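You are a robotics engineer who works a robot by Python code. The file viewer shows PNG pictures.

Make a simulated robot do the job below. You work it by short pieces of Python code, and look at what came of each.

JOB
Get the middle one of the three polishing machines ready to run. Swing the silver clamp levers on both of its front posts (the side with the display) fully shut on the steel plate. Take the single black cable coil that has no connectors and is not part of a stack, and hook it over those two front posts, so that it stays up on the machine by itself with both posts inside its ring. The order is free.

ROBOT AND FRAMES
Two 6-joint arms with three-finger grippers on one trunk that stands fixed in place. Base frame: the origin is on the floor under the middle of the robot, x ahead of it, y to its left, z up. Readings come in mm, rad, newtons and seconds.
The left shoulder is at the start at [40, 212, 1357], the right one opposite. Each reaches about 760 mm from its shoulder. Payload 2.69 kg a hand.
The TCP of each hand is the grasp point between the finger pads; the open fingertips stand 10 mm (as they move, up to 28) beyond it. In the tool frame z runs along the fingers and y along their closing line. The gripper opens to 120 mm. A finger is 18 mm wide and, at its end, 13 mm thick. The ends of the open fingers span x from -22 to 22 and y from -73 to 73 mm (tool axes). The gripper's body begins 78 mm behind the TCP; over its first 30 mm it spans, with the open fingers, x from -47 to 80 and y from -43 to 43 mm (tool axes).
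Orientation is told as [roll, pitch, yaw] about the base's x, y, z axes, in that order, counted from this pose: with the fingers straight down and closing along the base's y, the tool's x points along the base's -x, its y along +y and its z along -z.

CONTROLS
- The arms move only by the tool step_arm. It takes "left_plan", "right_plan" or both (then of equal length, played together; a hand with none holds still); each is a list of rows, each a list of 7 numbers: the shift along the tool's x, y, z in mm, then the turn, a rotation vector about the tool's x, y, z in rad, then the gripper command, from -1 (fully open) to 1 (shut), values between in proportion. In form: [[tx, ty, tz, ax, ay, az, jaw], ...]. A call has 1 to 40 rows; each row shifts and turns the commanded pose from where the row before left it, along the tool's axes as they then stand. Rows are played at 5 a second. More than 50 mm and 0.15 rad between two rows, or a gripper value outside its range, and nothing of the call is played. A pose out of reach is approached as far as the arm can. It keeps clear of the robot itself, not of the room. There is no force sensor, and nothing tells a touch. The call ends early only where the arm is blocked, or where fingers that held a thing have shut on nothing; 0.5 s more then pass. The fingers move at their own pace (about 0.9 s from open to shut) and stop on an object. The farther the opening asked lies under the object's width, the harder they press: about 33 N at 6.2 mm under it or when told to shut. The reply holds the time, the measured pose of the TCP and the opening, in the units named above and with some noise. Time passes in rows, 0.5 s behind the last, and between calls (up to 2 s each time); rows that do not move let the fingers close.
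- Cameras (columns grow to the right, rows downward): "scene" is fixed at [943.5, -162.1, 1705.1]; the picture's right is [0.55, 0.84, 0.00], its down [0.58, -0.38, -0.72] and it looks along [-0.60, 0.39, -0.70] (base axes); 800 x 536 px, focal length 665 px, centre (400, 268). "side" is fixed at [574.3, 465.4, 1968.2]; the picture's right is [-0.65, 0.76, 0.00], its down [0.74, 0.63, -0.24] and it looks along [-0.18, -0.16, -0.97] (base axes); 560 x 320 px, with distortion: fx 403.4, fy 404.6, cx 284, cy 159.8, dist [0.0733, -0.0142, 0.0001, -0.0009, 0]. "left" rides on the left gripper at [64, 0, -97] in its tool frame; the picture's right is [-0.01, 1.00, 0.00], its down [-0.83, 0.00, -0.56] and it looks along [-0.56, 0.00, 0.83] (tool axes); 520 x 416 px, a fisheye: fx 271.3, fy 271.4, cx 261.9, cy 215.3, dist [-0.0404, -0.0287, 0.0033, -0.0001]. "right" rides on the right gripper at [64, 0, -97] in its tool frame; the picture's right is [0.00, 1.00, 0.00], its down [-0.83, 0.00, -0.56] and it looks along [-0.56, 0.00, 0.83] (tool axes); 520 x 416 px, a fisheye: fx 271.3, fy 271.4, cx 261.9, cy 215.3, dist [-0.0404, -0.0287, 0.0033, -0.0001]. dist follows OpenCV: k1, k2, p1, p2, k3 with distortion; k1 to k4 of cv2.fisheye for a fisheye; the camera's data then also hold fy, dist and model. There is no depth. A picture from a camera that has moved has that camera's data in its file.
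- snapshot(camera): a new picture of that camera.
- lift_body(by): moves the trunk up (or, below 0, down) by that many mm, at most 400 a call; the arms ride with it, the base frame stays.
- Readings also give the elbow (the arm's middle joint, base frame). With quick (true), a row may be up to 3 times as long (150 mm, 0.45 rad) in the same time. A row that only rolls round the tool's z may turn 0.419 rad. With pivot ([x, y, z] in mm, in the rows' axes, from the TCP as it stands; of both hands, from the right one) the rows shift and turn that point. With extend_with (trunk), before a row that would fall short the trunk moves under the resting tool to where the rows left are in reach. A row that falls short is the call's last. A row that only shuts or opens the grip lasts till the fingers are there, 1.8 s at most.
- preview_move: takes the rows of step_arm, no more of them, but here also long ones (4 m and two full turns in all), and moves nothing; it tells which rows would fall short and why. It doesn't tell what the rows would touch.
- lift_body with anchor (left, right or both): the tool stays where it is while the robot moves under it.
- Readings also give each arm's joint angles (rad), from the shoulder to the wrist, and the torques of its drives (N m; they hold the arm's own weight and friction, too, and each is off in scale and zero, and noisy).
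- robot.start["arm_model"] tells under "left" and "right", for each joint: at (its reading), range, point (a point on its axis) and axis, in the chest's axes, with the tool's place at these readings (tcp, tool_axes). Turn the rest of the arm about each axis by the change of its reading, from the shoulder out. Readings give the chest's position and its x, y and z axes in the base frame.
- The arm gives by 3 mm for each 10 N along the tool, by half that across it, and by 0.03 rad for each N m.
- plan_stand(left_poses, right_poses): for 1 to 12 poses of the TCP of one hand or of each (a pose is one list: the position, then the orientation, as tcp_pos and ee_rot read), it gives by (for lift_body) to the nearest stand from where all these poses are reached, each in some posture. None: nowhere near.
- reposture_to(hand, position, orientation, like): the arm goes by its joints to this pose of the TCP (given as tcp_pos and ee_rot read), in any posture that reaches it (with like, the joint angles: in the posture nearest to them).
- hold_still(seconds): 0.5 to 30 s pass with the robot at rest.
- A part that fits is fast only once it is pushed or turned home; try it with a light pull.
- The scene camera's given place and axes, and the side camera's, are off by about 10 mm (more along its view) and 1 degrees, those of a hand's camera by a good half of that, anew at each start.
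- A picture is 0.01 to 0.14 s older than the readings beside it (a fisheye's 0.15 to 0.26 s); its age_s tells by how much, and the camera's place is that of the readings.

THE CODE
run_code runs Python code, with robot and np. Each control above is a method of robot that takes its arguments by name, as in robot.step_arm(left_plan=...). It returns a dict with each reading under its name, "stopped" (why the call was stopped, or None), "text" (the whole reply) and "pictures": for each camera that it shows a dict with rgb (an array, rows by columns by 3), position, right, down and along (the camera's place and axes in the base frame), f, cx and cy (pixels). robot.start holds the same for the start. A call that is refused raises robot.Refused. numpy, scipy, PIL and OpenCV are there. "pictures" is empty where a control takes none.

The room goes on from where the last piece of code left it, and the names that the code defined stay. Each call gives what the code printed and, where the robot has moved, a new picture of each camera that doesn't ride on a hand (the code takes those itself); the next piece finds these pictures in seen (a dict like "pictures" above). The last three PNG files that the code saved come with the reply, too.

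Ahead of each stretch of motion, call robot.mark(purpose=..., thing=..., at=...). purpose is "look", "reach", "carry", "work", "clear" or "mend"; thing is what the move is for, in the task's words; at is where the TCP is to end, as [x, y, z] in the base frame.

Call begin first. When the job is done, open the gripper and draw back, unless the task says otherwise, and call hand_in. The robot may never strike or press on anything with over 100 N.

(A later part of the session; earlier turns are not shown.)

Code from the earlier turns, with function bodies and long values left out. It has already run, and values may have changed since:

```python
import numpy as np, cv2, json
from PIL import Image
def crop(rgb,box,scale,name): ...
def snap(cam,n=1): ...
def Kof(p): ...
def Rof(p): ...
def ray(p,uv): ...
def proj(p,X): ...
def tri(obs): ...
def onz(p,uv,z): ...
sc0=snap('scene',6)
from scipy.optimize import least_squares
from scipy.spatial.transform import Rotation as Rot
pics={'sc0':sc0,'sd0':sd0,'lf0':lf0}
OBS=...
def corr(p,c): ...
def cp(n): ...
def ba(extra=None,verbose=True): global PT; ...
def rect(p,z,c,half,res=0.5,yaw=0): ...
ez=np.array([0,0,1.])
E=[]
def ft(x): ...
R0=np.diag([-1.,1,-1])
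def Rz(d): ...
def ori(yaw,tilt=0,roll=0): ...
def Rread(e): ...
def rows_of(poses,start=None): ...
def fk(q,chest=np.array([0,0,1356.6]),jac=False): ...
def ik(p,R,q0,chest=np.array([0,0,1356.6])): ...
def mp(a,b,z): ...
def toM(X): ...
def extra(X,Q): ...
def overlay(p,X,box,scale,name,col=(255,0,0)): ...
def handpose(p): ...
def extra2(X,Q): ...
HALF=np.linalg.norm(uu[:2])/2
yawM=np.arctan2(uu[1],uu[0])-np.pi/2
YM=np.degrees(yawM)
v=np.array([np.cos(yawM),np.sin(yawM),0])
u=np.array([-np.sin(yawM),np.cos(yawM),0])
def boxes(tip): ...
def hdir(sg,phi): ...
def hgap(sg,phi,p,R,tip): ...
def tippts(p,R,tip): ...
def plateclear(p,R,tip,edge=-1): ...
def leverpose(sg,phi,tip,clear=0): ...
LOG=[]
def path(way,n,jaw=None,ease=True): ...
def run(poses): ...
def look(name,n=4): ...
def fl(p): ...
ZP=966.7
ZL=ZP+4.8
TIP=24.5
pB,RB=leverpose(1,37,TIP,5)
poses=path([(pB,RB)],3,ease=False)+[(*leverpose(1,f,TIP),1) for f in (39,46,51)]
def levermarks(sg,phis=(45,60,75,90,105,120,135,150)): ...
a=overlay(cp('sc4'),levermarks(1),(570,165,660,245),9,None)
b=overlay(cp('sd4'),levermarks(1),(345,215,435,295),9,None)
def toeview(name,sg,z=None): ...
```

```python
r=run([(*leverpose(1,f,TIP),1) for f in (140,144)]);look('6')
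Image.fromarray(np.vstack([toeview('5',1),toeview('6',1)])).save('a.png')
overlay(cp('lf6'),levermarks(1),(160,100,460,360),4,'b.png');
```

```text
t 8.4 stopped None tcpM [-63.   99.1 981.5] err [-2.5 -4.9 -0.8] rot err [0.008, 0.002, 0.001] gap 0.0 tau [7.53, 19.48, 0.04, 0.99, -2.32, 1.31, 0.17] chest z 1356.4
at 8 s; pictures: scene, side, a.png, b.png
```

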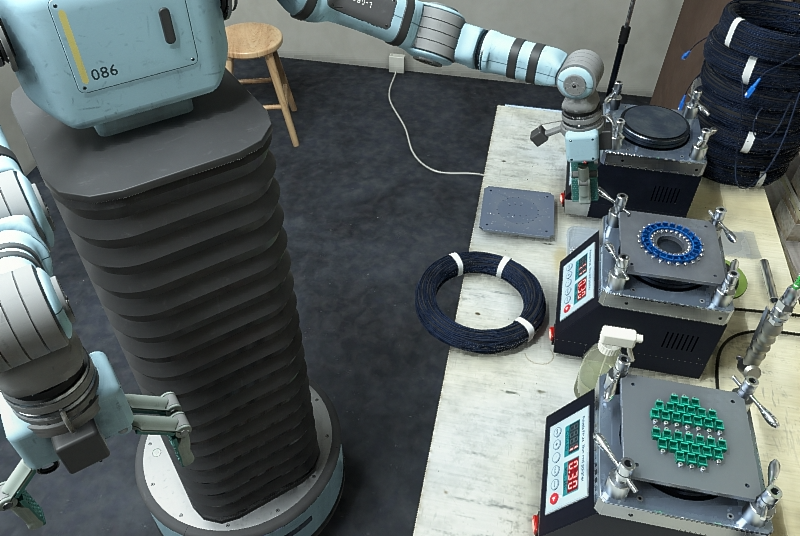

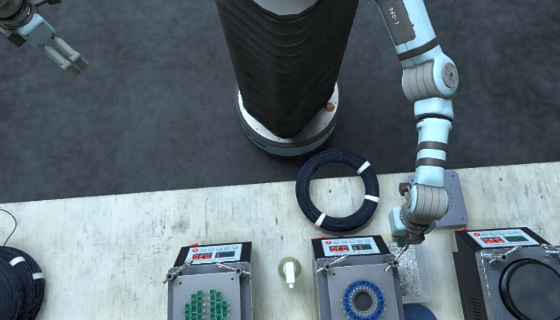

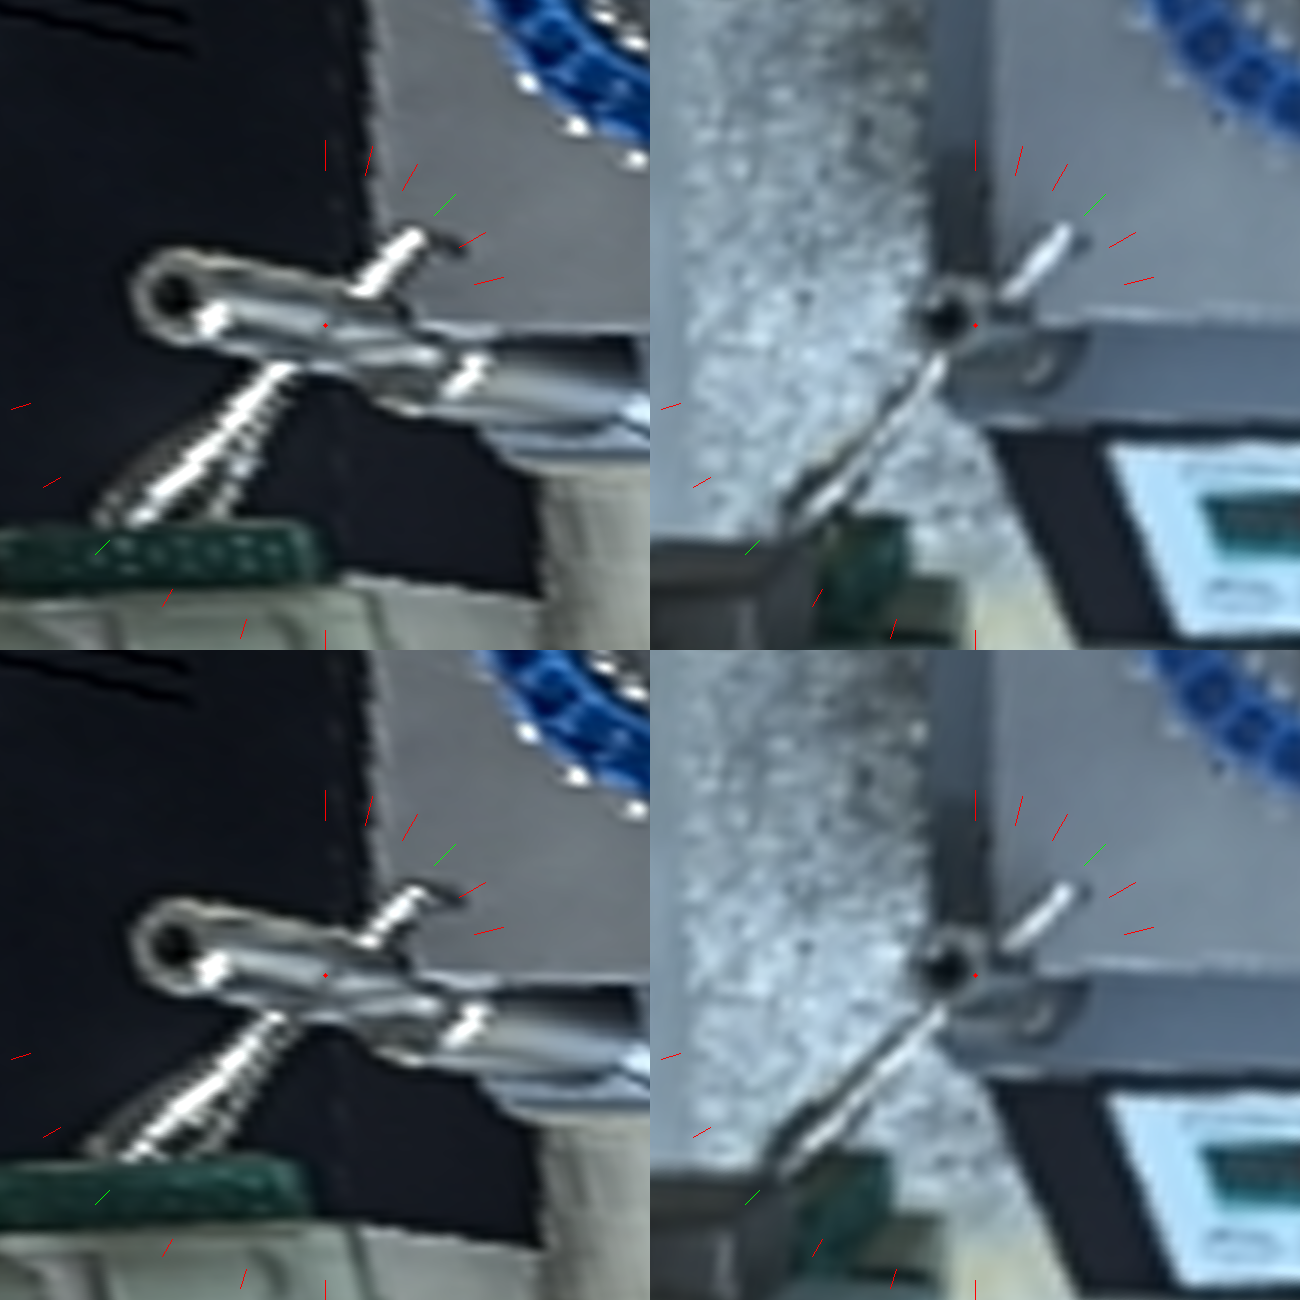

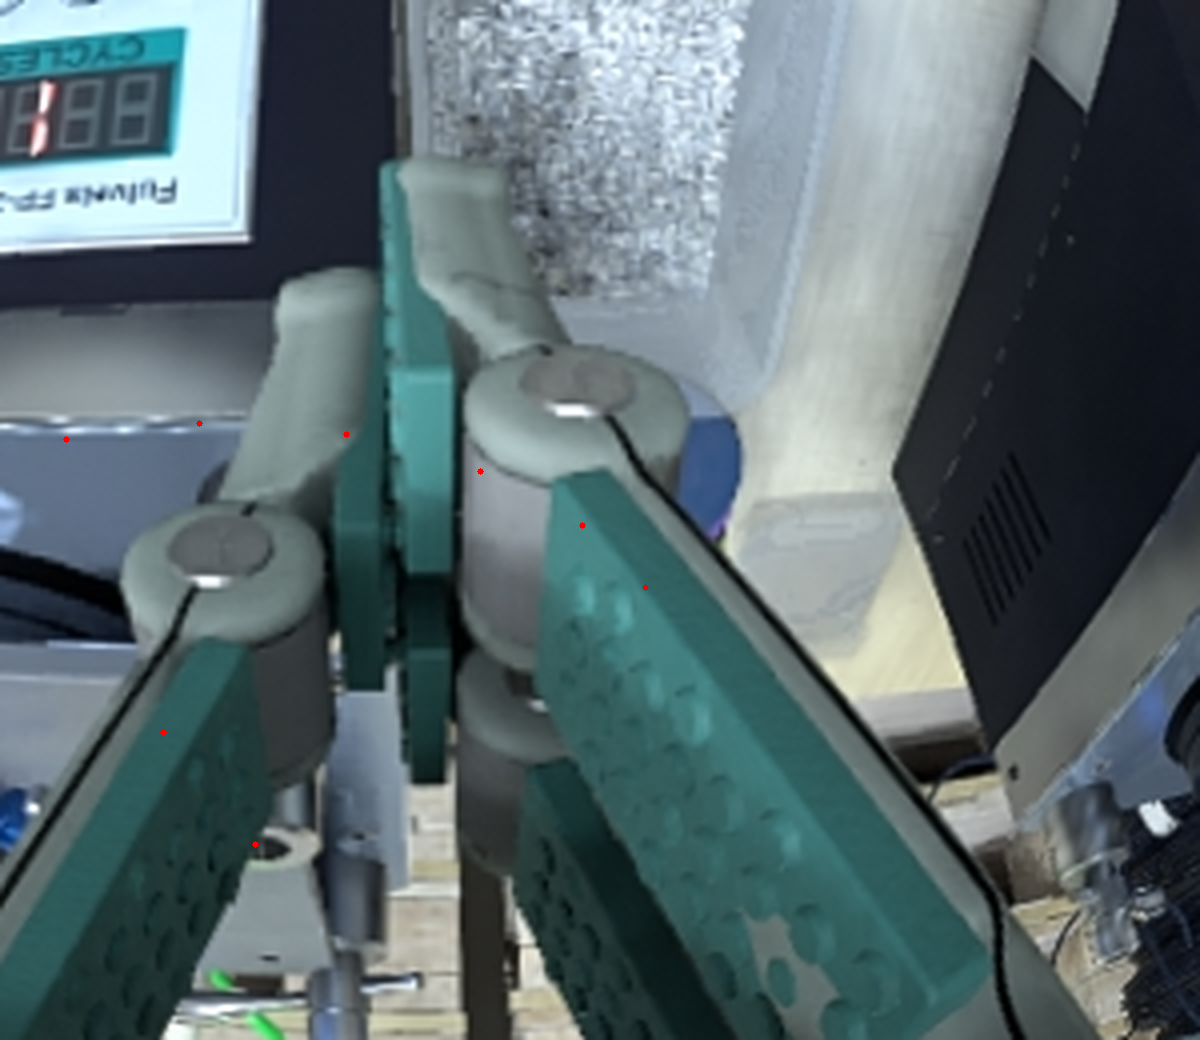

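```python
print('screw tips',toM(tri([(cp('lf1'),(613/3,432/3)),(cp('lf2'),(60+471/3.5,40+492/3.5))])[0]))
crop(pics['lf2']['rgb'],(150,160,240,250),10,'a.png')
crop(sc0['rgb'],(630,212,715,275),12,'b.png')
pA,RA=leverpose(-1,22.5,TIP,3.5)
way=[(mp(-66,84,987),ori(YM,15)),(mp(-42,30,1006),ori(YM,23)),(pA+13*ez+9*u,RA),(pA,RA)]
PA=path(way,9)
q=np.array(LOG[-1]['left_joint angles'])
for p,R,_ in PA:
    q,e=ik(p,R,q);print(toM(p),round(hgap(1,135,p,R,TIP)[0],1),round(hgap(-1,22.5,p,R,TIP)[0],1),round(plateclear(p,R,TIP,2),1),q[3].round(2),round(e,1))
print([toM(x) for x in tippts(pA,RA,TIP)[[38,39,76,113]]])
```

```text
screw tips [  4.   -5.9 992.4]
[-64.1  94.6 984.3] -0.1 108.4 38.9 0.99 0.0
[-65.7  81.1 988. ] 10.2 95.5 40.2 1.08 0.0
[-61.4  64.1 994.5] 21.7 77.6 36.8 1.15 0.0
[ -51.7   43.9 1002.3] 33.5 56.4 31.9 1.18 0.0
[ -37.6   24.8 1006.8] 48.8 37.4 28.1 1.15 0.0
[ -19.3    5.4 1009. ] 65.7 19.2 22.9 1.06 0.0
[  -4.8  -10.3 1010.2] 80.3 16.1 17.3 0.96 0.0
[   1.2  -19.5 1008.5] 89.1 12.0 12.8 0.92 0.0
[  0.4 -26.1 997.4] 95.5 3.5 3.3 0.88 0.0
[array([ 31.4, -26.1, 986.1]), array([ 31.4, -13.1, 986.1]), array([ 19.9, -39.1, 980. ]), array([  4. , -26.1, 971.5])]
at 8 s; pictures: a.png, b.png
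```

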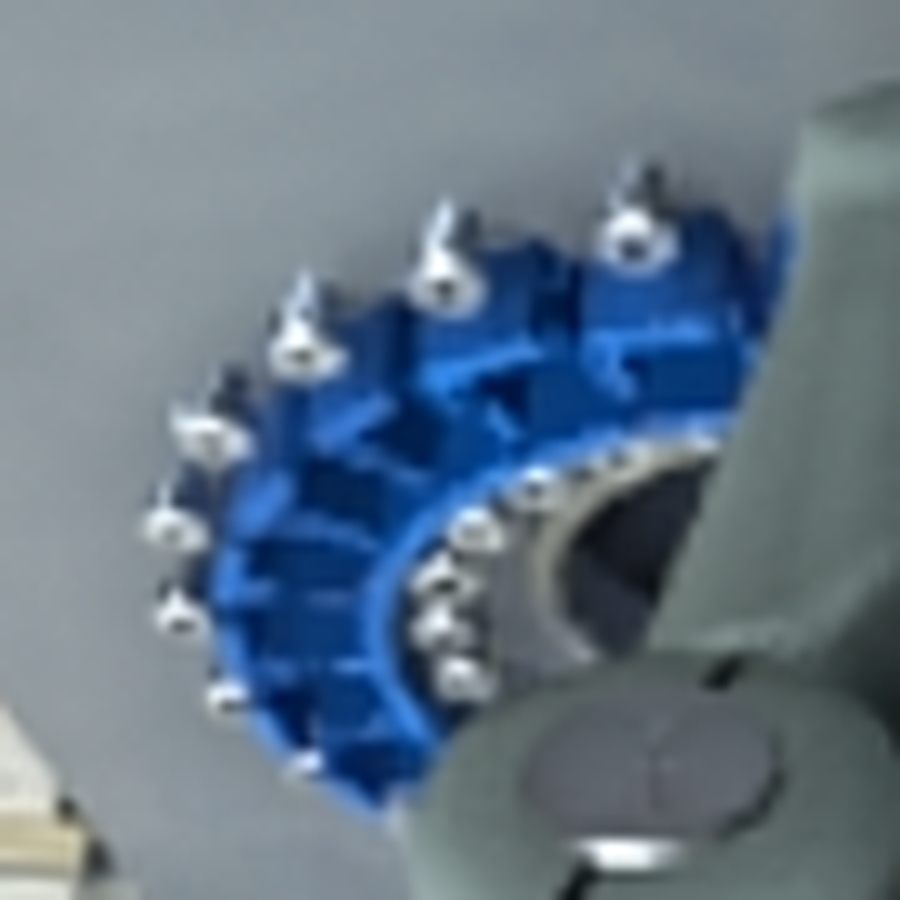

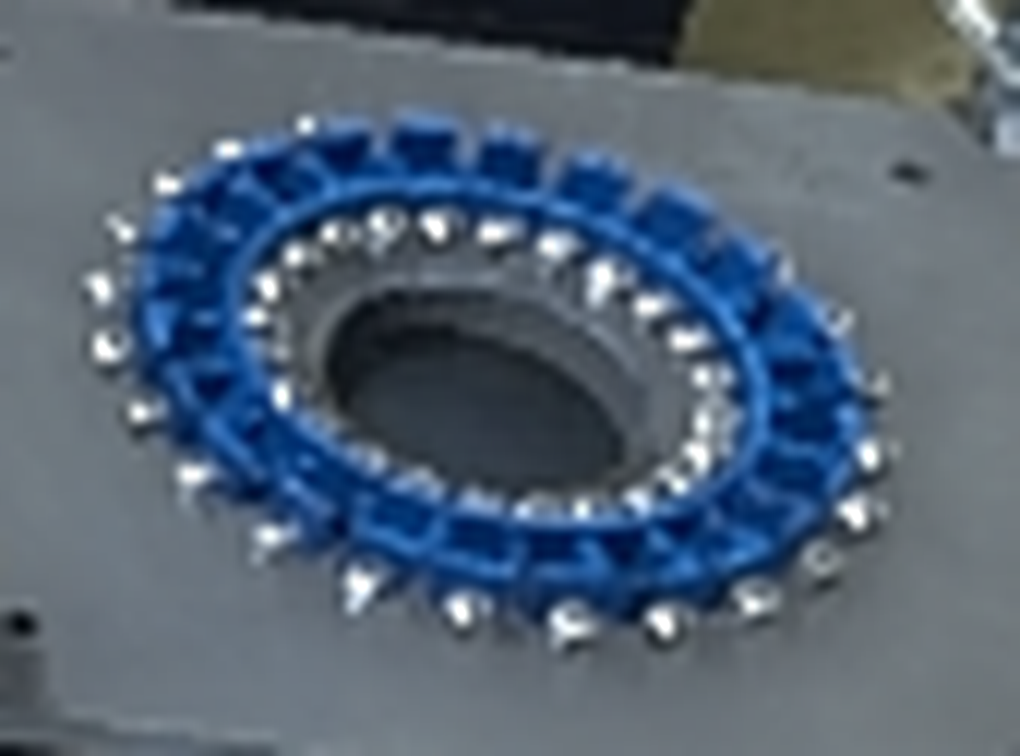

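```python
robot.mark(purpose="reach",thing="silver clamp lever on the right front post of the middle polishing machine",at=fl(pA))
r=run(PA);look('7',3)
err=np.array(r['left_tcp_pos'])-pA
if not r['stopped'] and np.linalg.norm(err)<2.5:
    robot.mark(purpose="work",thing="silver clamp lever on the right front post: swing it shut on the steel plate",at=fl(leverpose(-1,138,TIP)[0]))
    r=run([(*leverpose(-1,f,TIP),1) for f in (25,34,45,58,72,86,100,113,124,133)]);look('8')
    Image.fromarray(np.vstack([toeview('8',1),toeview('8',-1)])).save('b.png')
    overlay(cp('lf8'),levermarks(-1),(0,60,520,400),3,'c.png')
overlay(cp('lf7'),levermarks(1),(0,60,520,400),3,'a.png');
```

```text
t 10.6 stopped None tcpM [  0.2 -27.  997.2] err [-0.2 -0.9 -0.2] rot err [-0.002, 0.005, 0.0] gap 0.0 tau [10.65, 9.33, -0.07, 4.39, -0.17, 0.82, 0.04] chest z 1356.7
t 13.1 stopped None tcpM [ -60.8 -100.3  983.6] err [-1.8  1.   0.7] rot err [0.001, -0.001, 0.001] gap 0.0 tau [12.26, 8.14, 0.08, 4.45, 0.08, 0.6, -0.01] chest z 1356.7
at 13 s; pictures: scene, side, b.png, c.png, a.png
```

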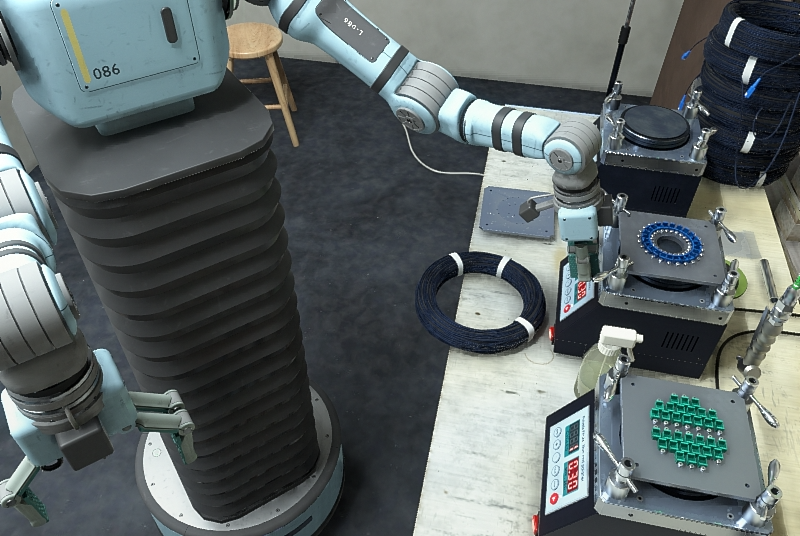

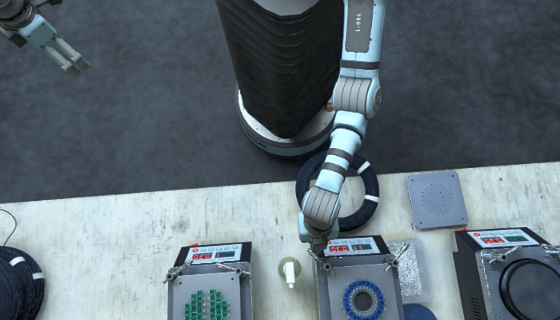

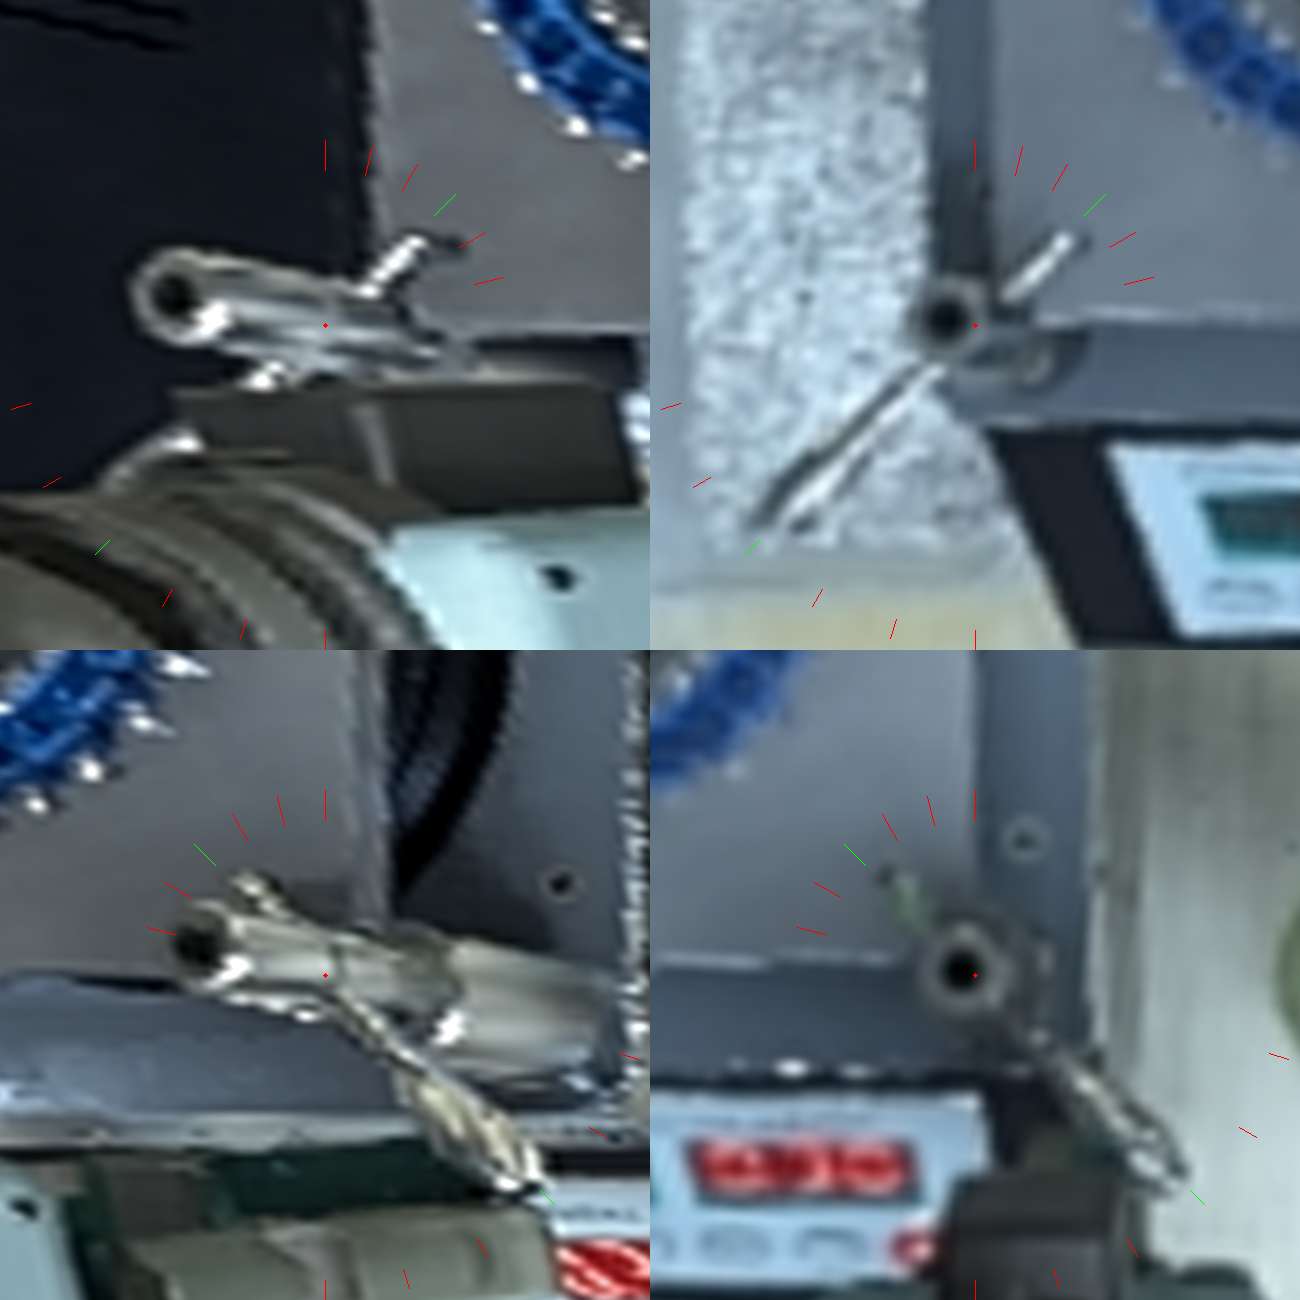

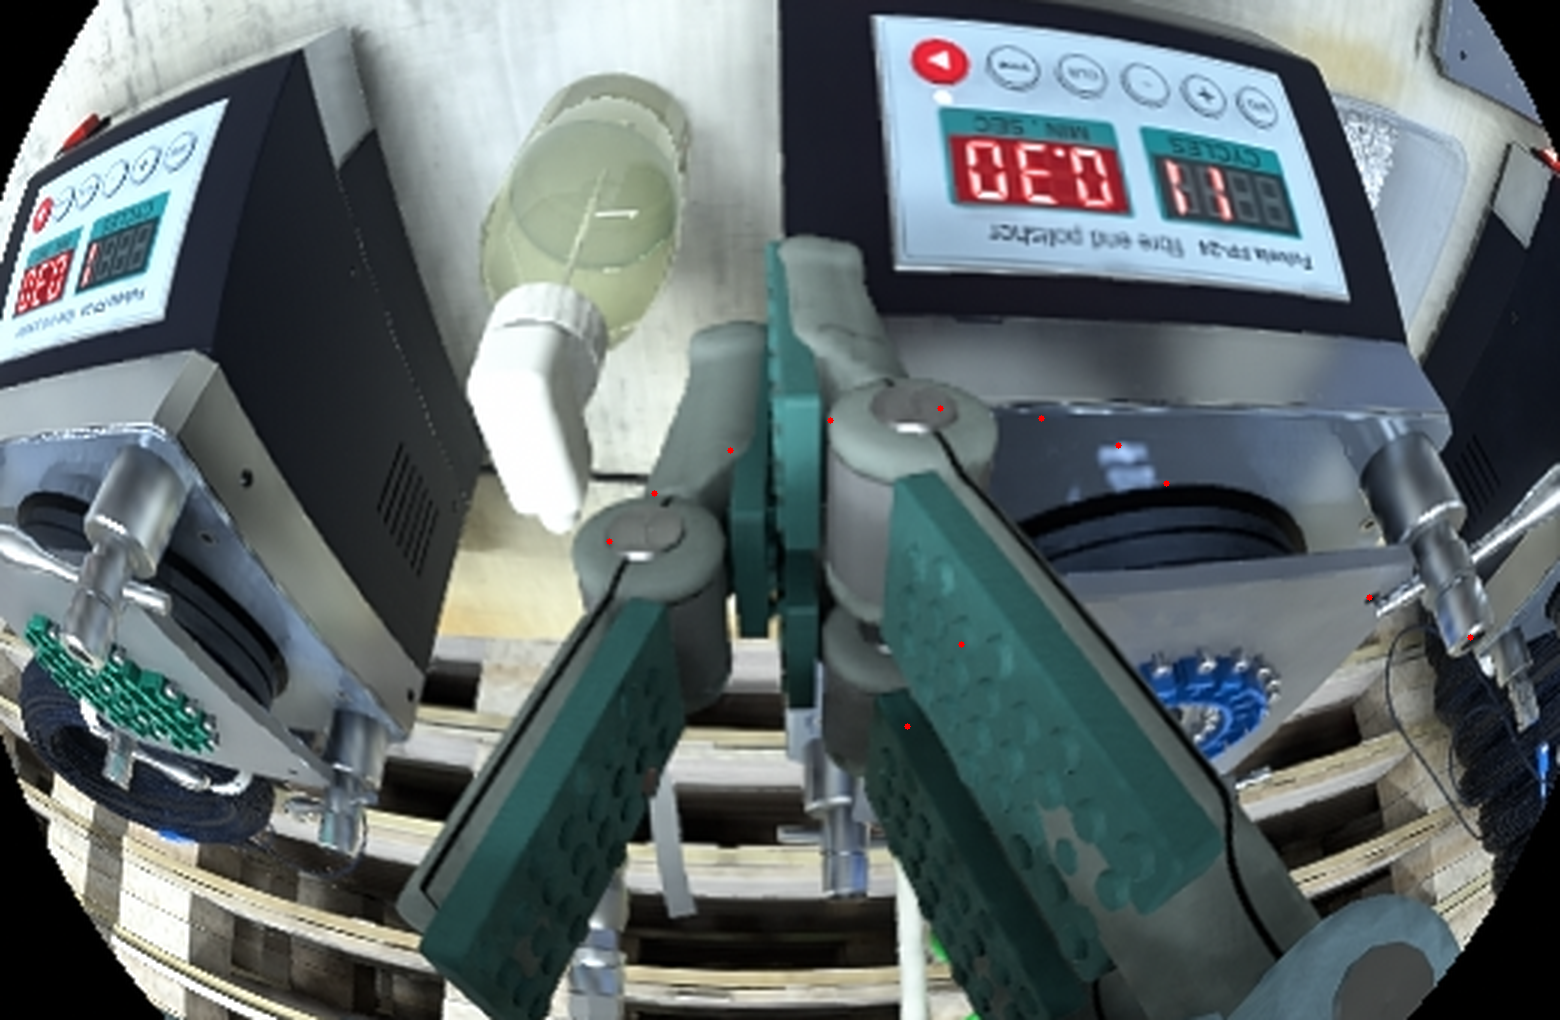

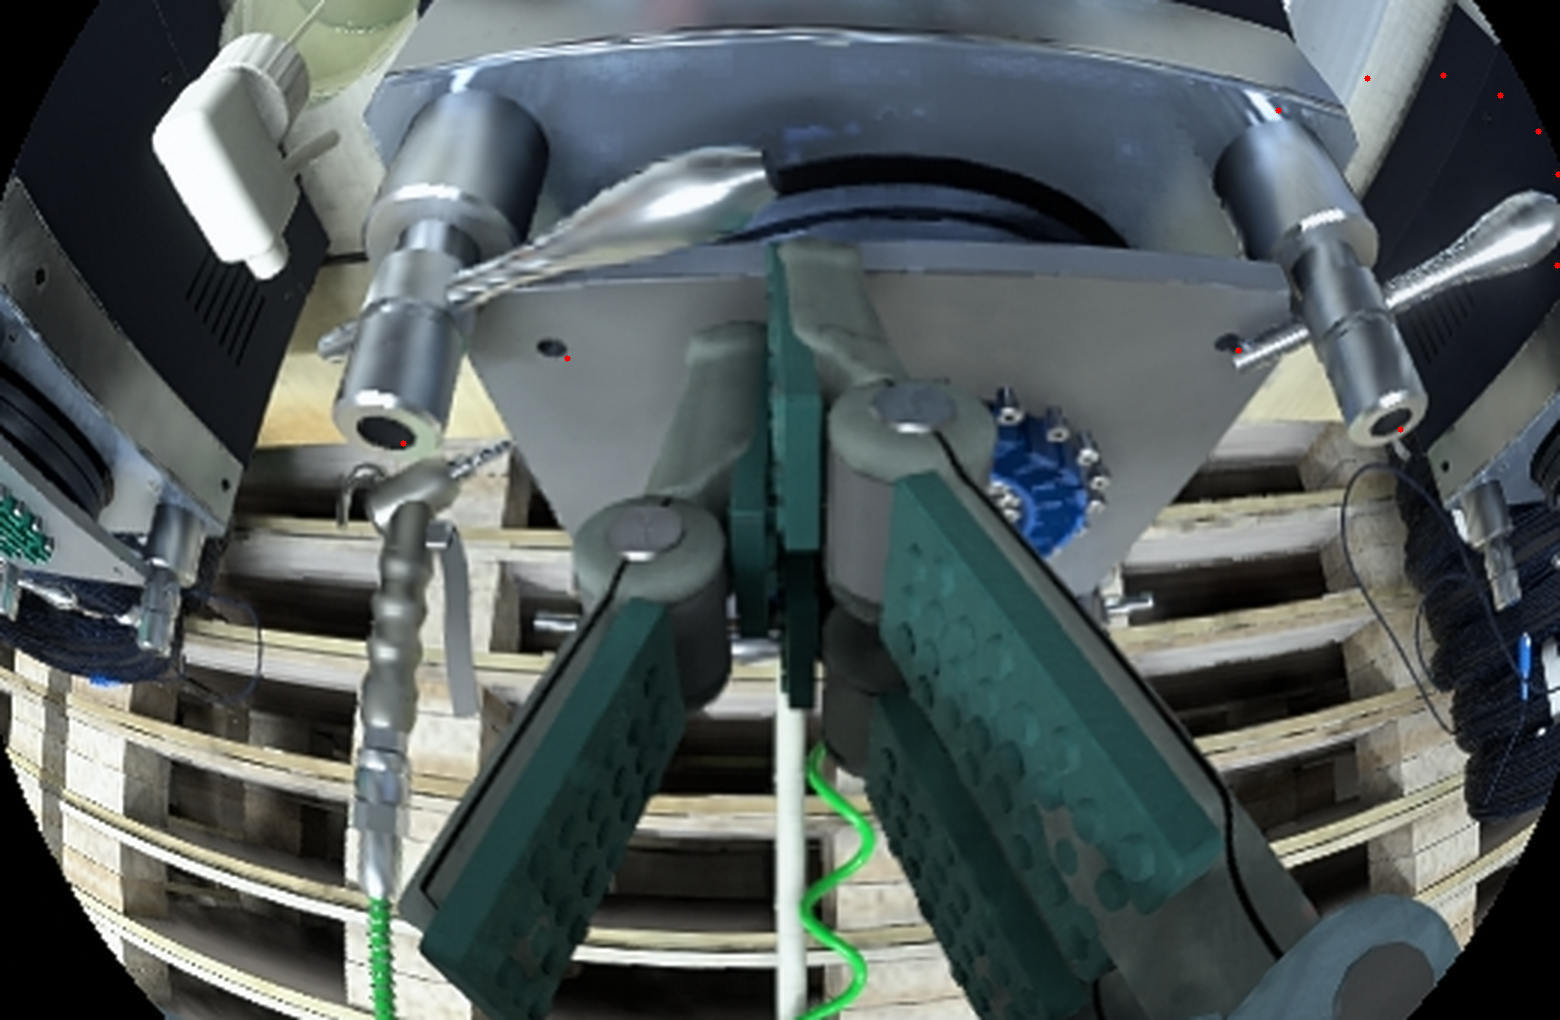

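```python
r=run([(*leverpose(-1,f,TIP),1) for f in (139,144)]);look('9')
Image.fromarray(np.vstack([toeview('8',-1),toeview('9',-1)])).save('a.png')
```

```text
t 14.0 stopped None tcpM [ -60.5 -101.1  982.5] err [-4.6  8.2 -0.4] rot err [-0.009, 0.005, -0.007] gap 0.0 tau [19.14, 1.76, 0.16, 8.05, 1.61, 3.49, -0.39] chest z 1356.8
at 14 s; pictures: scene, side, a.png
```

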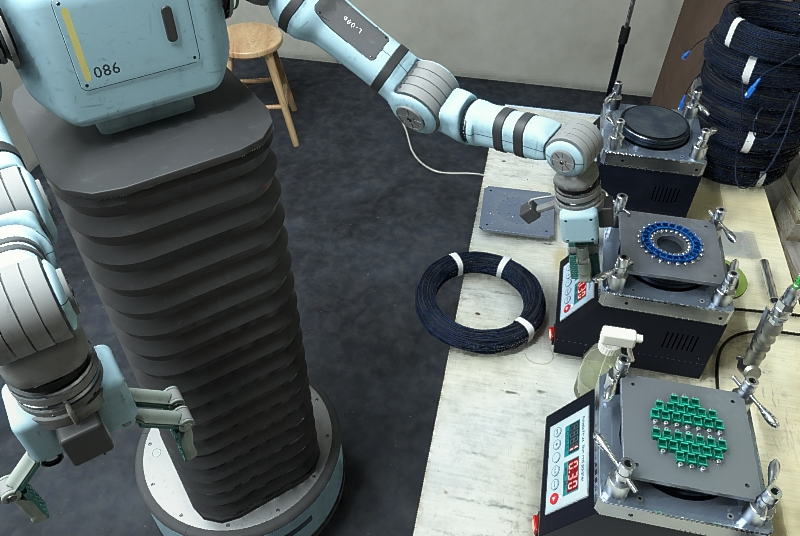

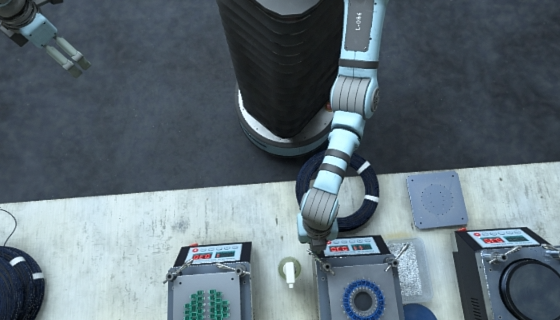

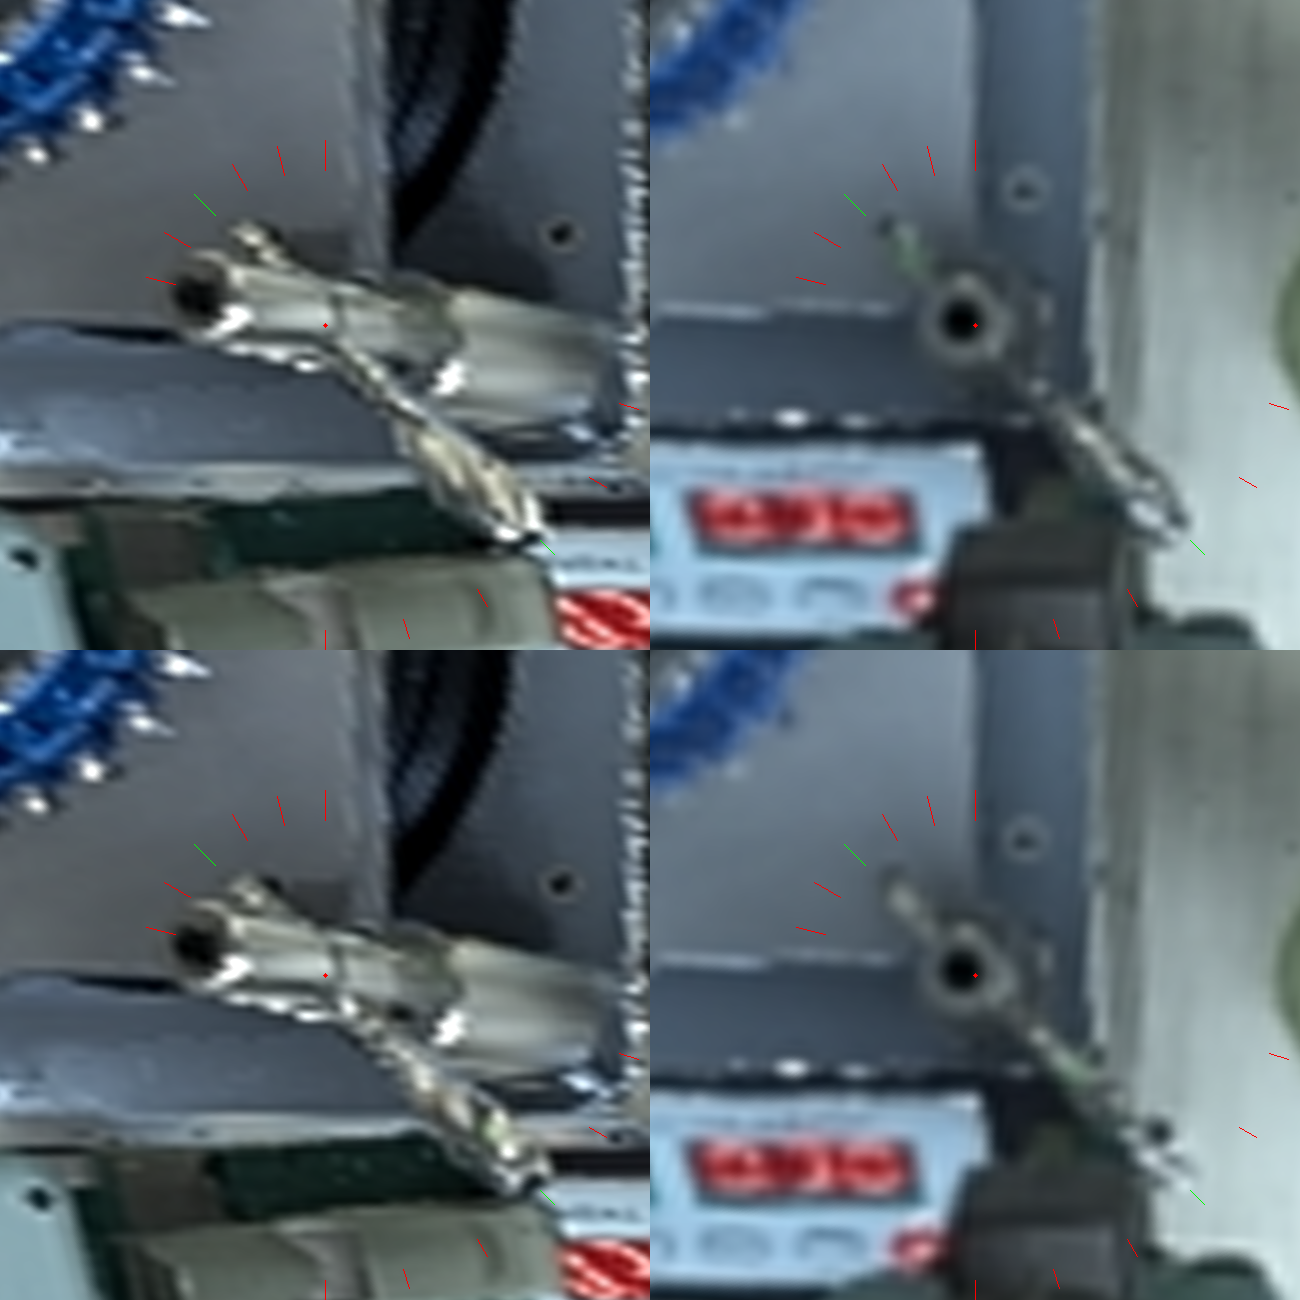

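```python
RY=[ray(cp(n),uv) for n,uv,_,_ in E]
s=least_squares(ft,np.r_[313,452,768,104,104,20,22],loss='cauchy',f_scale=1)
print(s.x,np.median(abs(s.fun)),toM(s.x[:3]),np.linalg.norm(PT['A']-PT['B']))
CC=s.x[:3].copy();CR=s.x[3:5].mean();cr=s.x[5];ch=s.x[6]
def ringsil(p,c,Rm=np.eye(3),R=None,r=None,h=None,n=48):
    R=R or CR;r=r or cr;h=h or ch;out=[];o=Rm.T@(p['position']-c)
    for a in np.linspace(0,2*np.pi,n,endpoint=False):
        d=np.array([np.cos(a),np.sin(a),0]);b=np.linspace(0,2*np.pi,361)
        X=np.outer(R+r*np.cos(b),d)+np.outer(h*np.sin(b),ez);N=np.outer(np.cos(b)/r,d)+np.outer(np.sin(b)/h,ez)
        g=((X-o)*N).sum(1)
        for i in np.where(g[:-1]*g[1:]<0)[0]: out.append(c+Rm@X[i])
    return np.array(out)
overlay(cp('sc0'),ringsil(cp('sc0'),CC),(405,240,560,365),8,'a.png')
overlay(cp('lf0'),ringsil(cp('lf0'),CC),(75,80,205,215),8,'b.png')
overlay(cp('lf5'),ringsil(cp('lf5'),CC),(50,0,290,90),6,'c.png');
```

```text
[312.  452.  768.2 105.1 104.8  20.4  24.9] 0.5603889936255158 [-216.4   -6.8  768.2] 157.49709502665945
at 14 s; pictures: a.png, b.png, c.png
```

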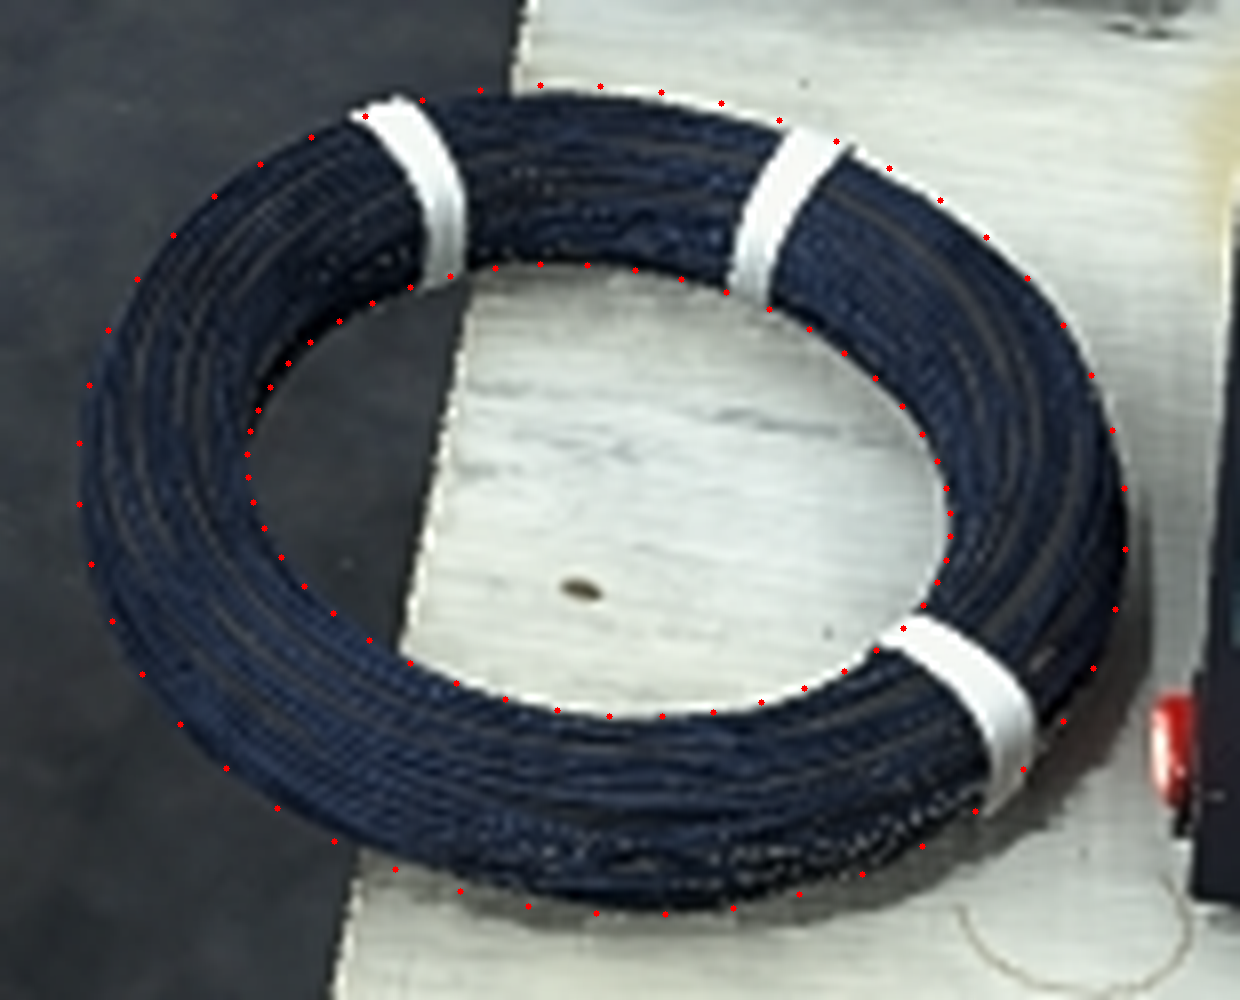

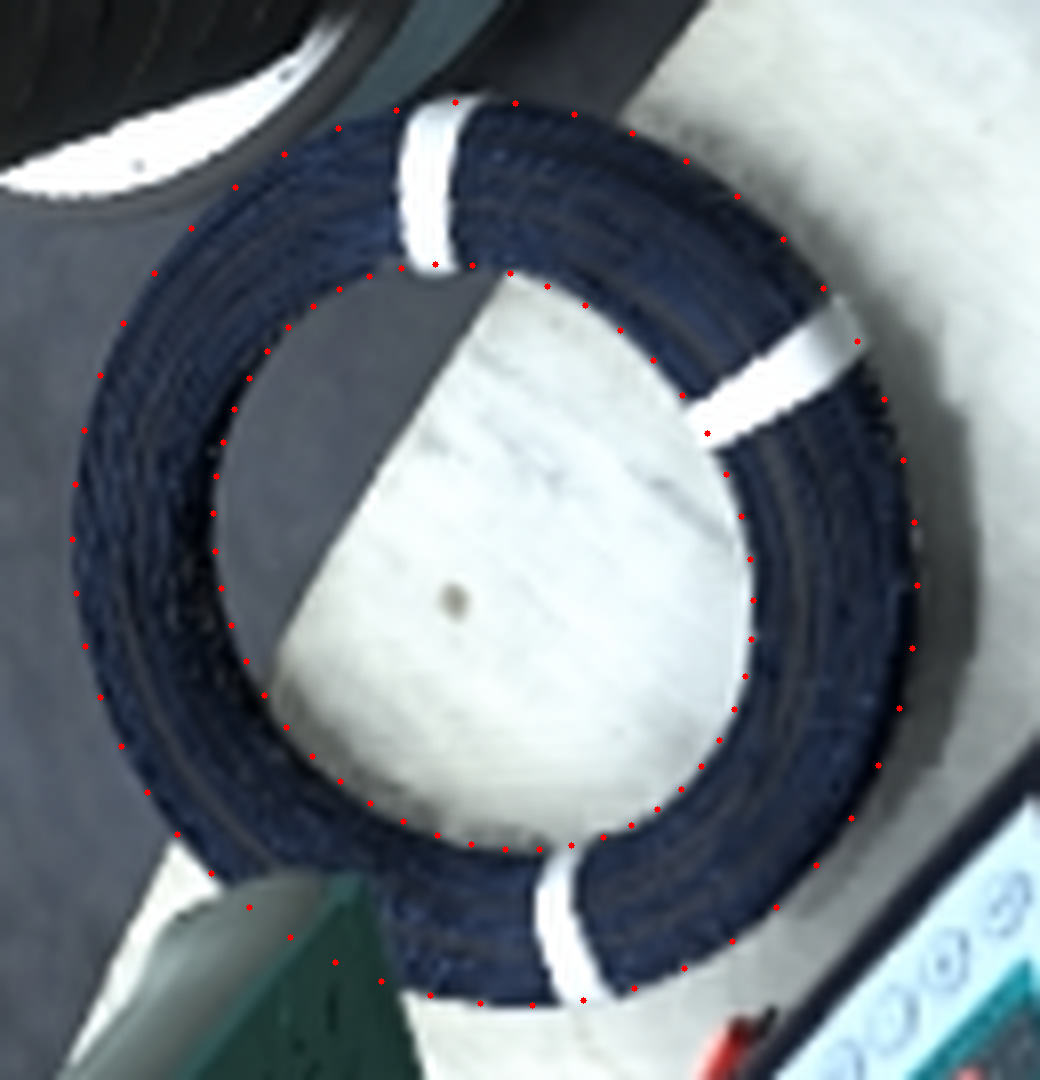

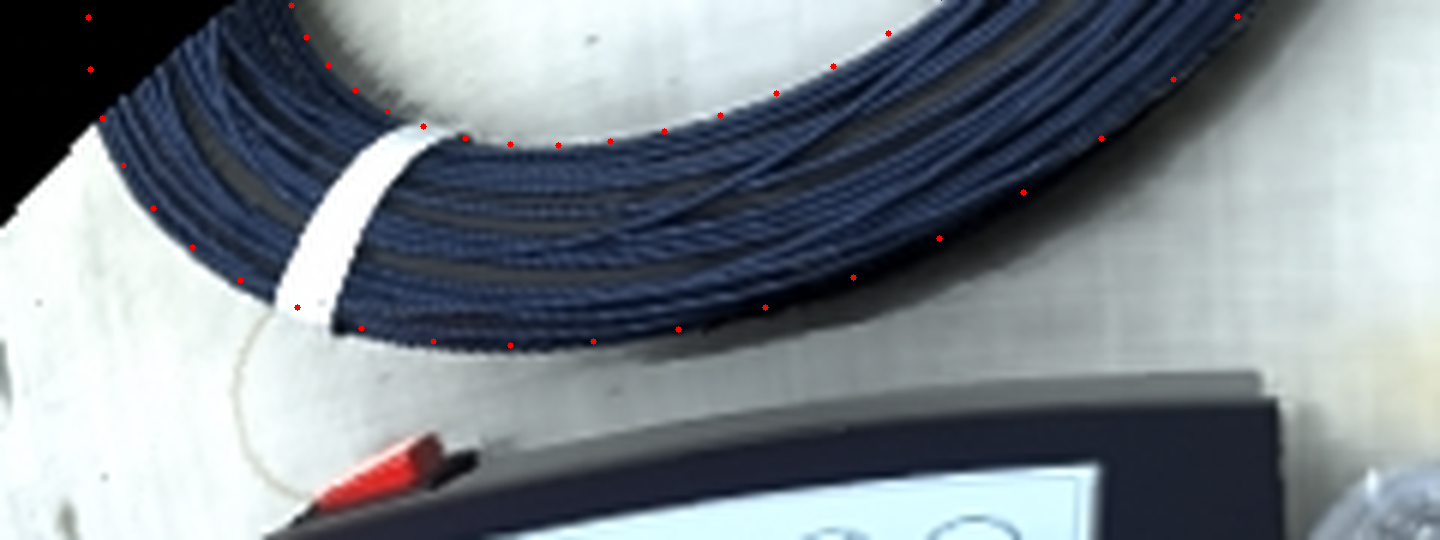

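```python
RG=ori(YM-90);pG=CC-CR*v+7*ez
def jw(gap): return 1-gap/60
way=[(mp(-95,-82,984),ori(YM-5,13)),(mp(-230,-30,925),Rz(YM)@Rot.from_euler('y',-5,degrees=True).as_matrix()@Rz(-58)@R0),(pG+60*ez,RG),(pG,RG)]
n=17;PG=path(way,n,jaw=np.interp(np.arange(n),[2,10],[1,jw(84)]))
rw=np.array(rows_of(PG));print(np.linalg.norm(rw[:,:3],axis=1),np.linalg.norm(rw[:,3:6],axis=1).round(2).tolist())
W=[(pG+60*ez-8*v,RG,1),(mp(-310,-10,920),RG,1),(mp(-275,-15,1000),RG,1),(mp(-230,-10,1040),RG,1),(mp(-105,0,1045),RG,1),(mp(-105,0,1000),RG,1)]
q=np.array(LOG[-1]['left_joint angles'])
for p,R,_ in PG+W:
    q,e=ik(p,R,q);print(toM(p),q.round(2).tolist(),round(e,1),round(hgap(-1,135,p,R,TIP)[0]))
print(robot.preview_move(left_plan=rows_of(PG+W))['text'])
```

```text
[12.9 17.8 19.9 21.  23.  24.9 26.6 27.7 28.  30.  33.  30.5 25.2 20.9
 22.4 22.  16.3] [0.02, 0.03, 0.05, 0.12, 0.13, 0.15, 0.16, 0.16, 0.17, 0.14, 0.13, 0.12, 0.11, 0.1, 0.0, 0.0, 0.0]
[ -66.3 -101.7  983.5] [0.7, 0.56, 0.0, 0.97, 0.32, -1.5, 0.44] 0.0 5
[-80.7 -91.4 983.9] [0.61, 0.6, 0.0, 1.1, 0.38, -1.56, 0.44] 0.0 22
[-97.4 -80.6 984. ] [0.52, 0.64, 0.0, 1.22, 0.46, -1.6, 0.45] 0.0 41
[-115.8  -70.5  982.2] [0.43, 0.68, 0.0, 1.33, 0.53, -1.63, 0.38] 0.0 61
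[-136.1  -61.   977. ] [0.34, 0.72, 0.0, 1.43, 0.6, -1.64, 0.31] 0.0 83
[-157.8  -52.5  968.2] [0.25, 0.75, 0.0, 1.52, 0.66, -1.64, 0.22] 0.0 107
[-180.3  -45.   956.3] [0.16, 0.77, 0.0, 1.59, 0.69, -1.63, 0.12] 0.0 131
[-203.2  -38.1  942.2] [0.07, 0.78, 0.0, 1.65, 0.71, -1.61, 0.0] 0.0 154
[-226.   -31.2  927.5] [-0.0, 0.77, 0.0, 1.69, 0.71, -1.6, -0.13] 0.0 179
[-251.   -23.9  912.5] [-0.09, 0.77, 0.0, 1.75, 0.71, -1.56, -0.23] 0.0 206
[-278.4  -16.9  895.4] [-0.19, 0.75, 0.0, 1.79, 0.7, -1.51, -0.32] 0.0 238
[-301.6  -11.3  876.4] [-0.25, 0.71, 0.0, 1.8, 0.67, -1.47, -0.44] 0.0 266
[-316.4   -7.9  856.2] [-0.28, 0.66, 0.0, 1.77, 0.63, -1.44, -0.58] 0.0 287
[-321.3   -6.8  836. ] [-0.26, 0.61, 0.0, 1.69, 0.59, -1.41, -0.72] 0.0 300
[-321.3   -6.8  813.5] [-0.24, 0.56, 0.0, 1.59, 0.56, -1.35, -0.79] 0.0 309
[-321.3   -6.8  791.5] [-0.21, 0.51, 0.0, 1.49, 0.52, -1.29, -0.84] 0.0 319
[-321.3   -6.8  775.2] [-0.18, 0.48, 0.0, 1.4, 0.5, -1.24, -0.88] 0.0 327
[-329.3   -6.8  835.2] [-0.28, 0.6, 0.0, 1.72, 0.58, -1.41, -0.71] 0.0 308
[-310.  -10.  920.] [-0.28, 0.86, 0.0, 1.96, 0.81, -1.55, -0.51] 0.0 269
[-275.  -15. 1000.] [-0.17, 1.11, 0.0, 2.01, 1.09, -1.61, -0.4] 0.0 233
[-230.  -10. 1040.] [0.01, 1.17, 0.0, 1.87, 1.18, -1.69, -0.52] 0.0 198
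[-105.   -0. 1045.] [0.62, 0.86, 0.0, 1.1, 0.7, -1.86, -1.16] 0.0 111
[-105.   -0. 1000.] [0.58, 0.81, 0.0, 1.01, 0.66, -1.73, -1.2] 0.0 100
every row is in reach
at 14 s; pictures: scene, side
```

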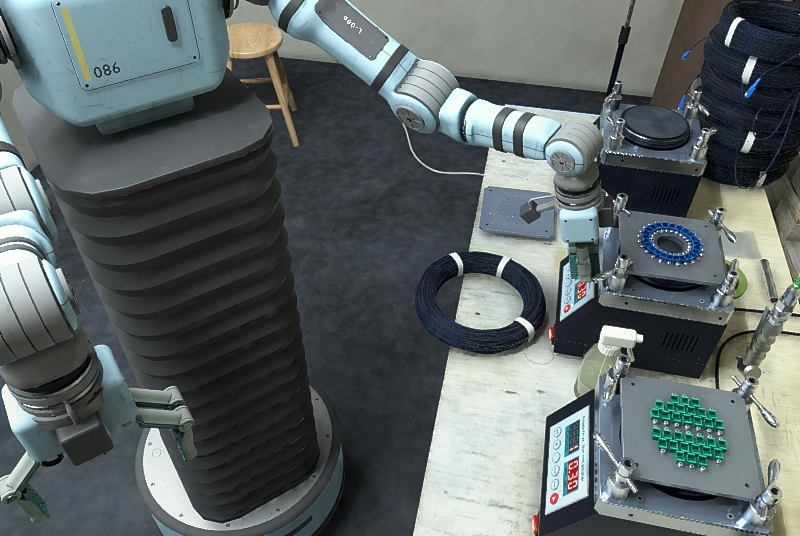

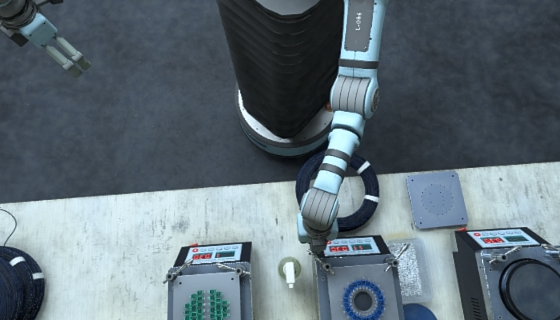

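```python
n=16;PG=path(way[:3],n,jaw=np.interp(np.arange(n),[3,11],[1,jw(84)]))
rw=np.array(rows_of(PG));print(np.linalg.norm(rw[:,:3],axis=1).max(),np.linalg.norm(rw[:,3:6],axis=1).max())
while np.linalg.norm(rw[:,3:6],axis=1).max()>0.149:
    n+=1;PG=path(way[:3],n,jaw=np.interp(np.arange(n),[3,11],[1,jw(84)]));rw=np.array(rows_of(PG))
robot.mark(purpose="reach",thing="single black cable coil without connectors",at=fl(pG))
r=run(PG);look('10')
overlay(cp('lf10'),ringsil(cp('lf10'),CC),(0,0,520,416),2.6,'a.png')
Image.fromarray(np.vstack([toeview('10',1),toeview('10',-1)])).save('b.png')
```

```text
26.49203803479767 0.15767047464509507
t 17.9 stopped None tcpM [-321.3   -5.9  834.4] err [ 0.   0.9 -0.8] rot err [0.0, -0.005, 0.0] gap 84.5 tau [2.73, 7.58, -0.07, 3.62, 0.14, 0.22, 0.07] chest z 1357.0
at 18 s; pictures: scene, side, a.png, b.png
```

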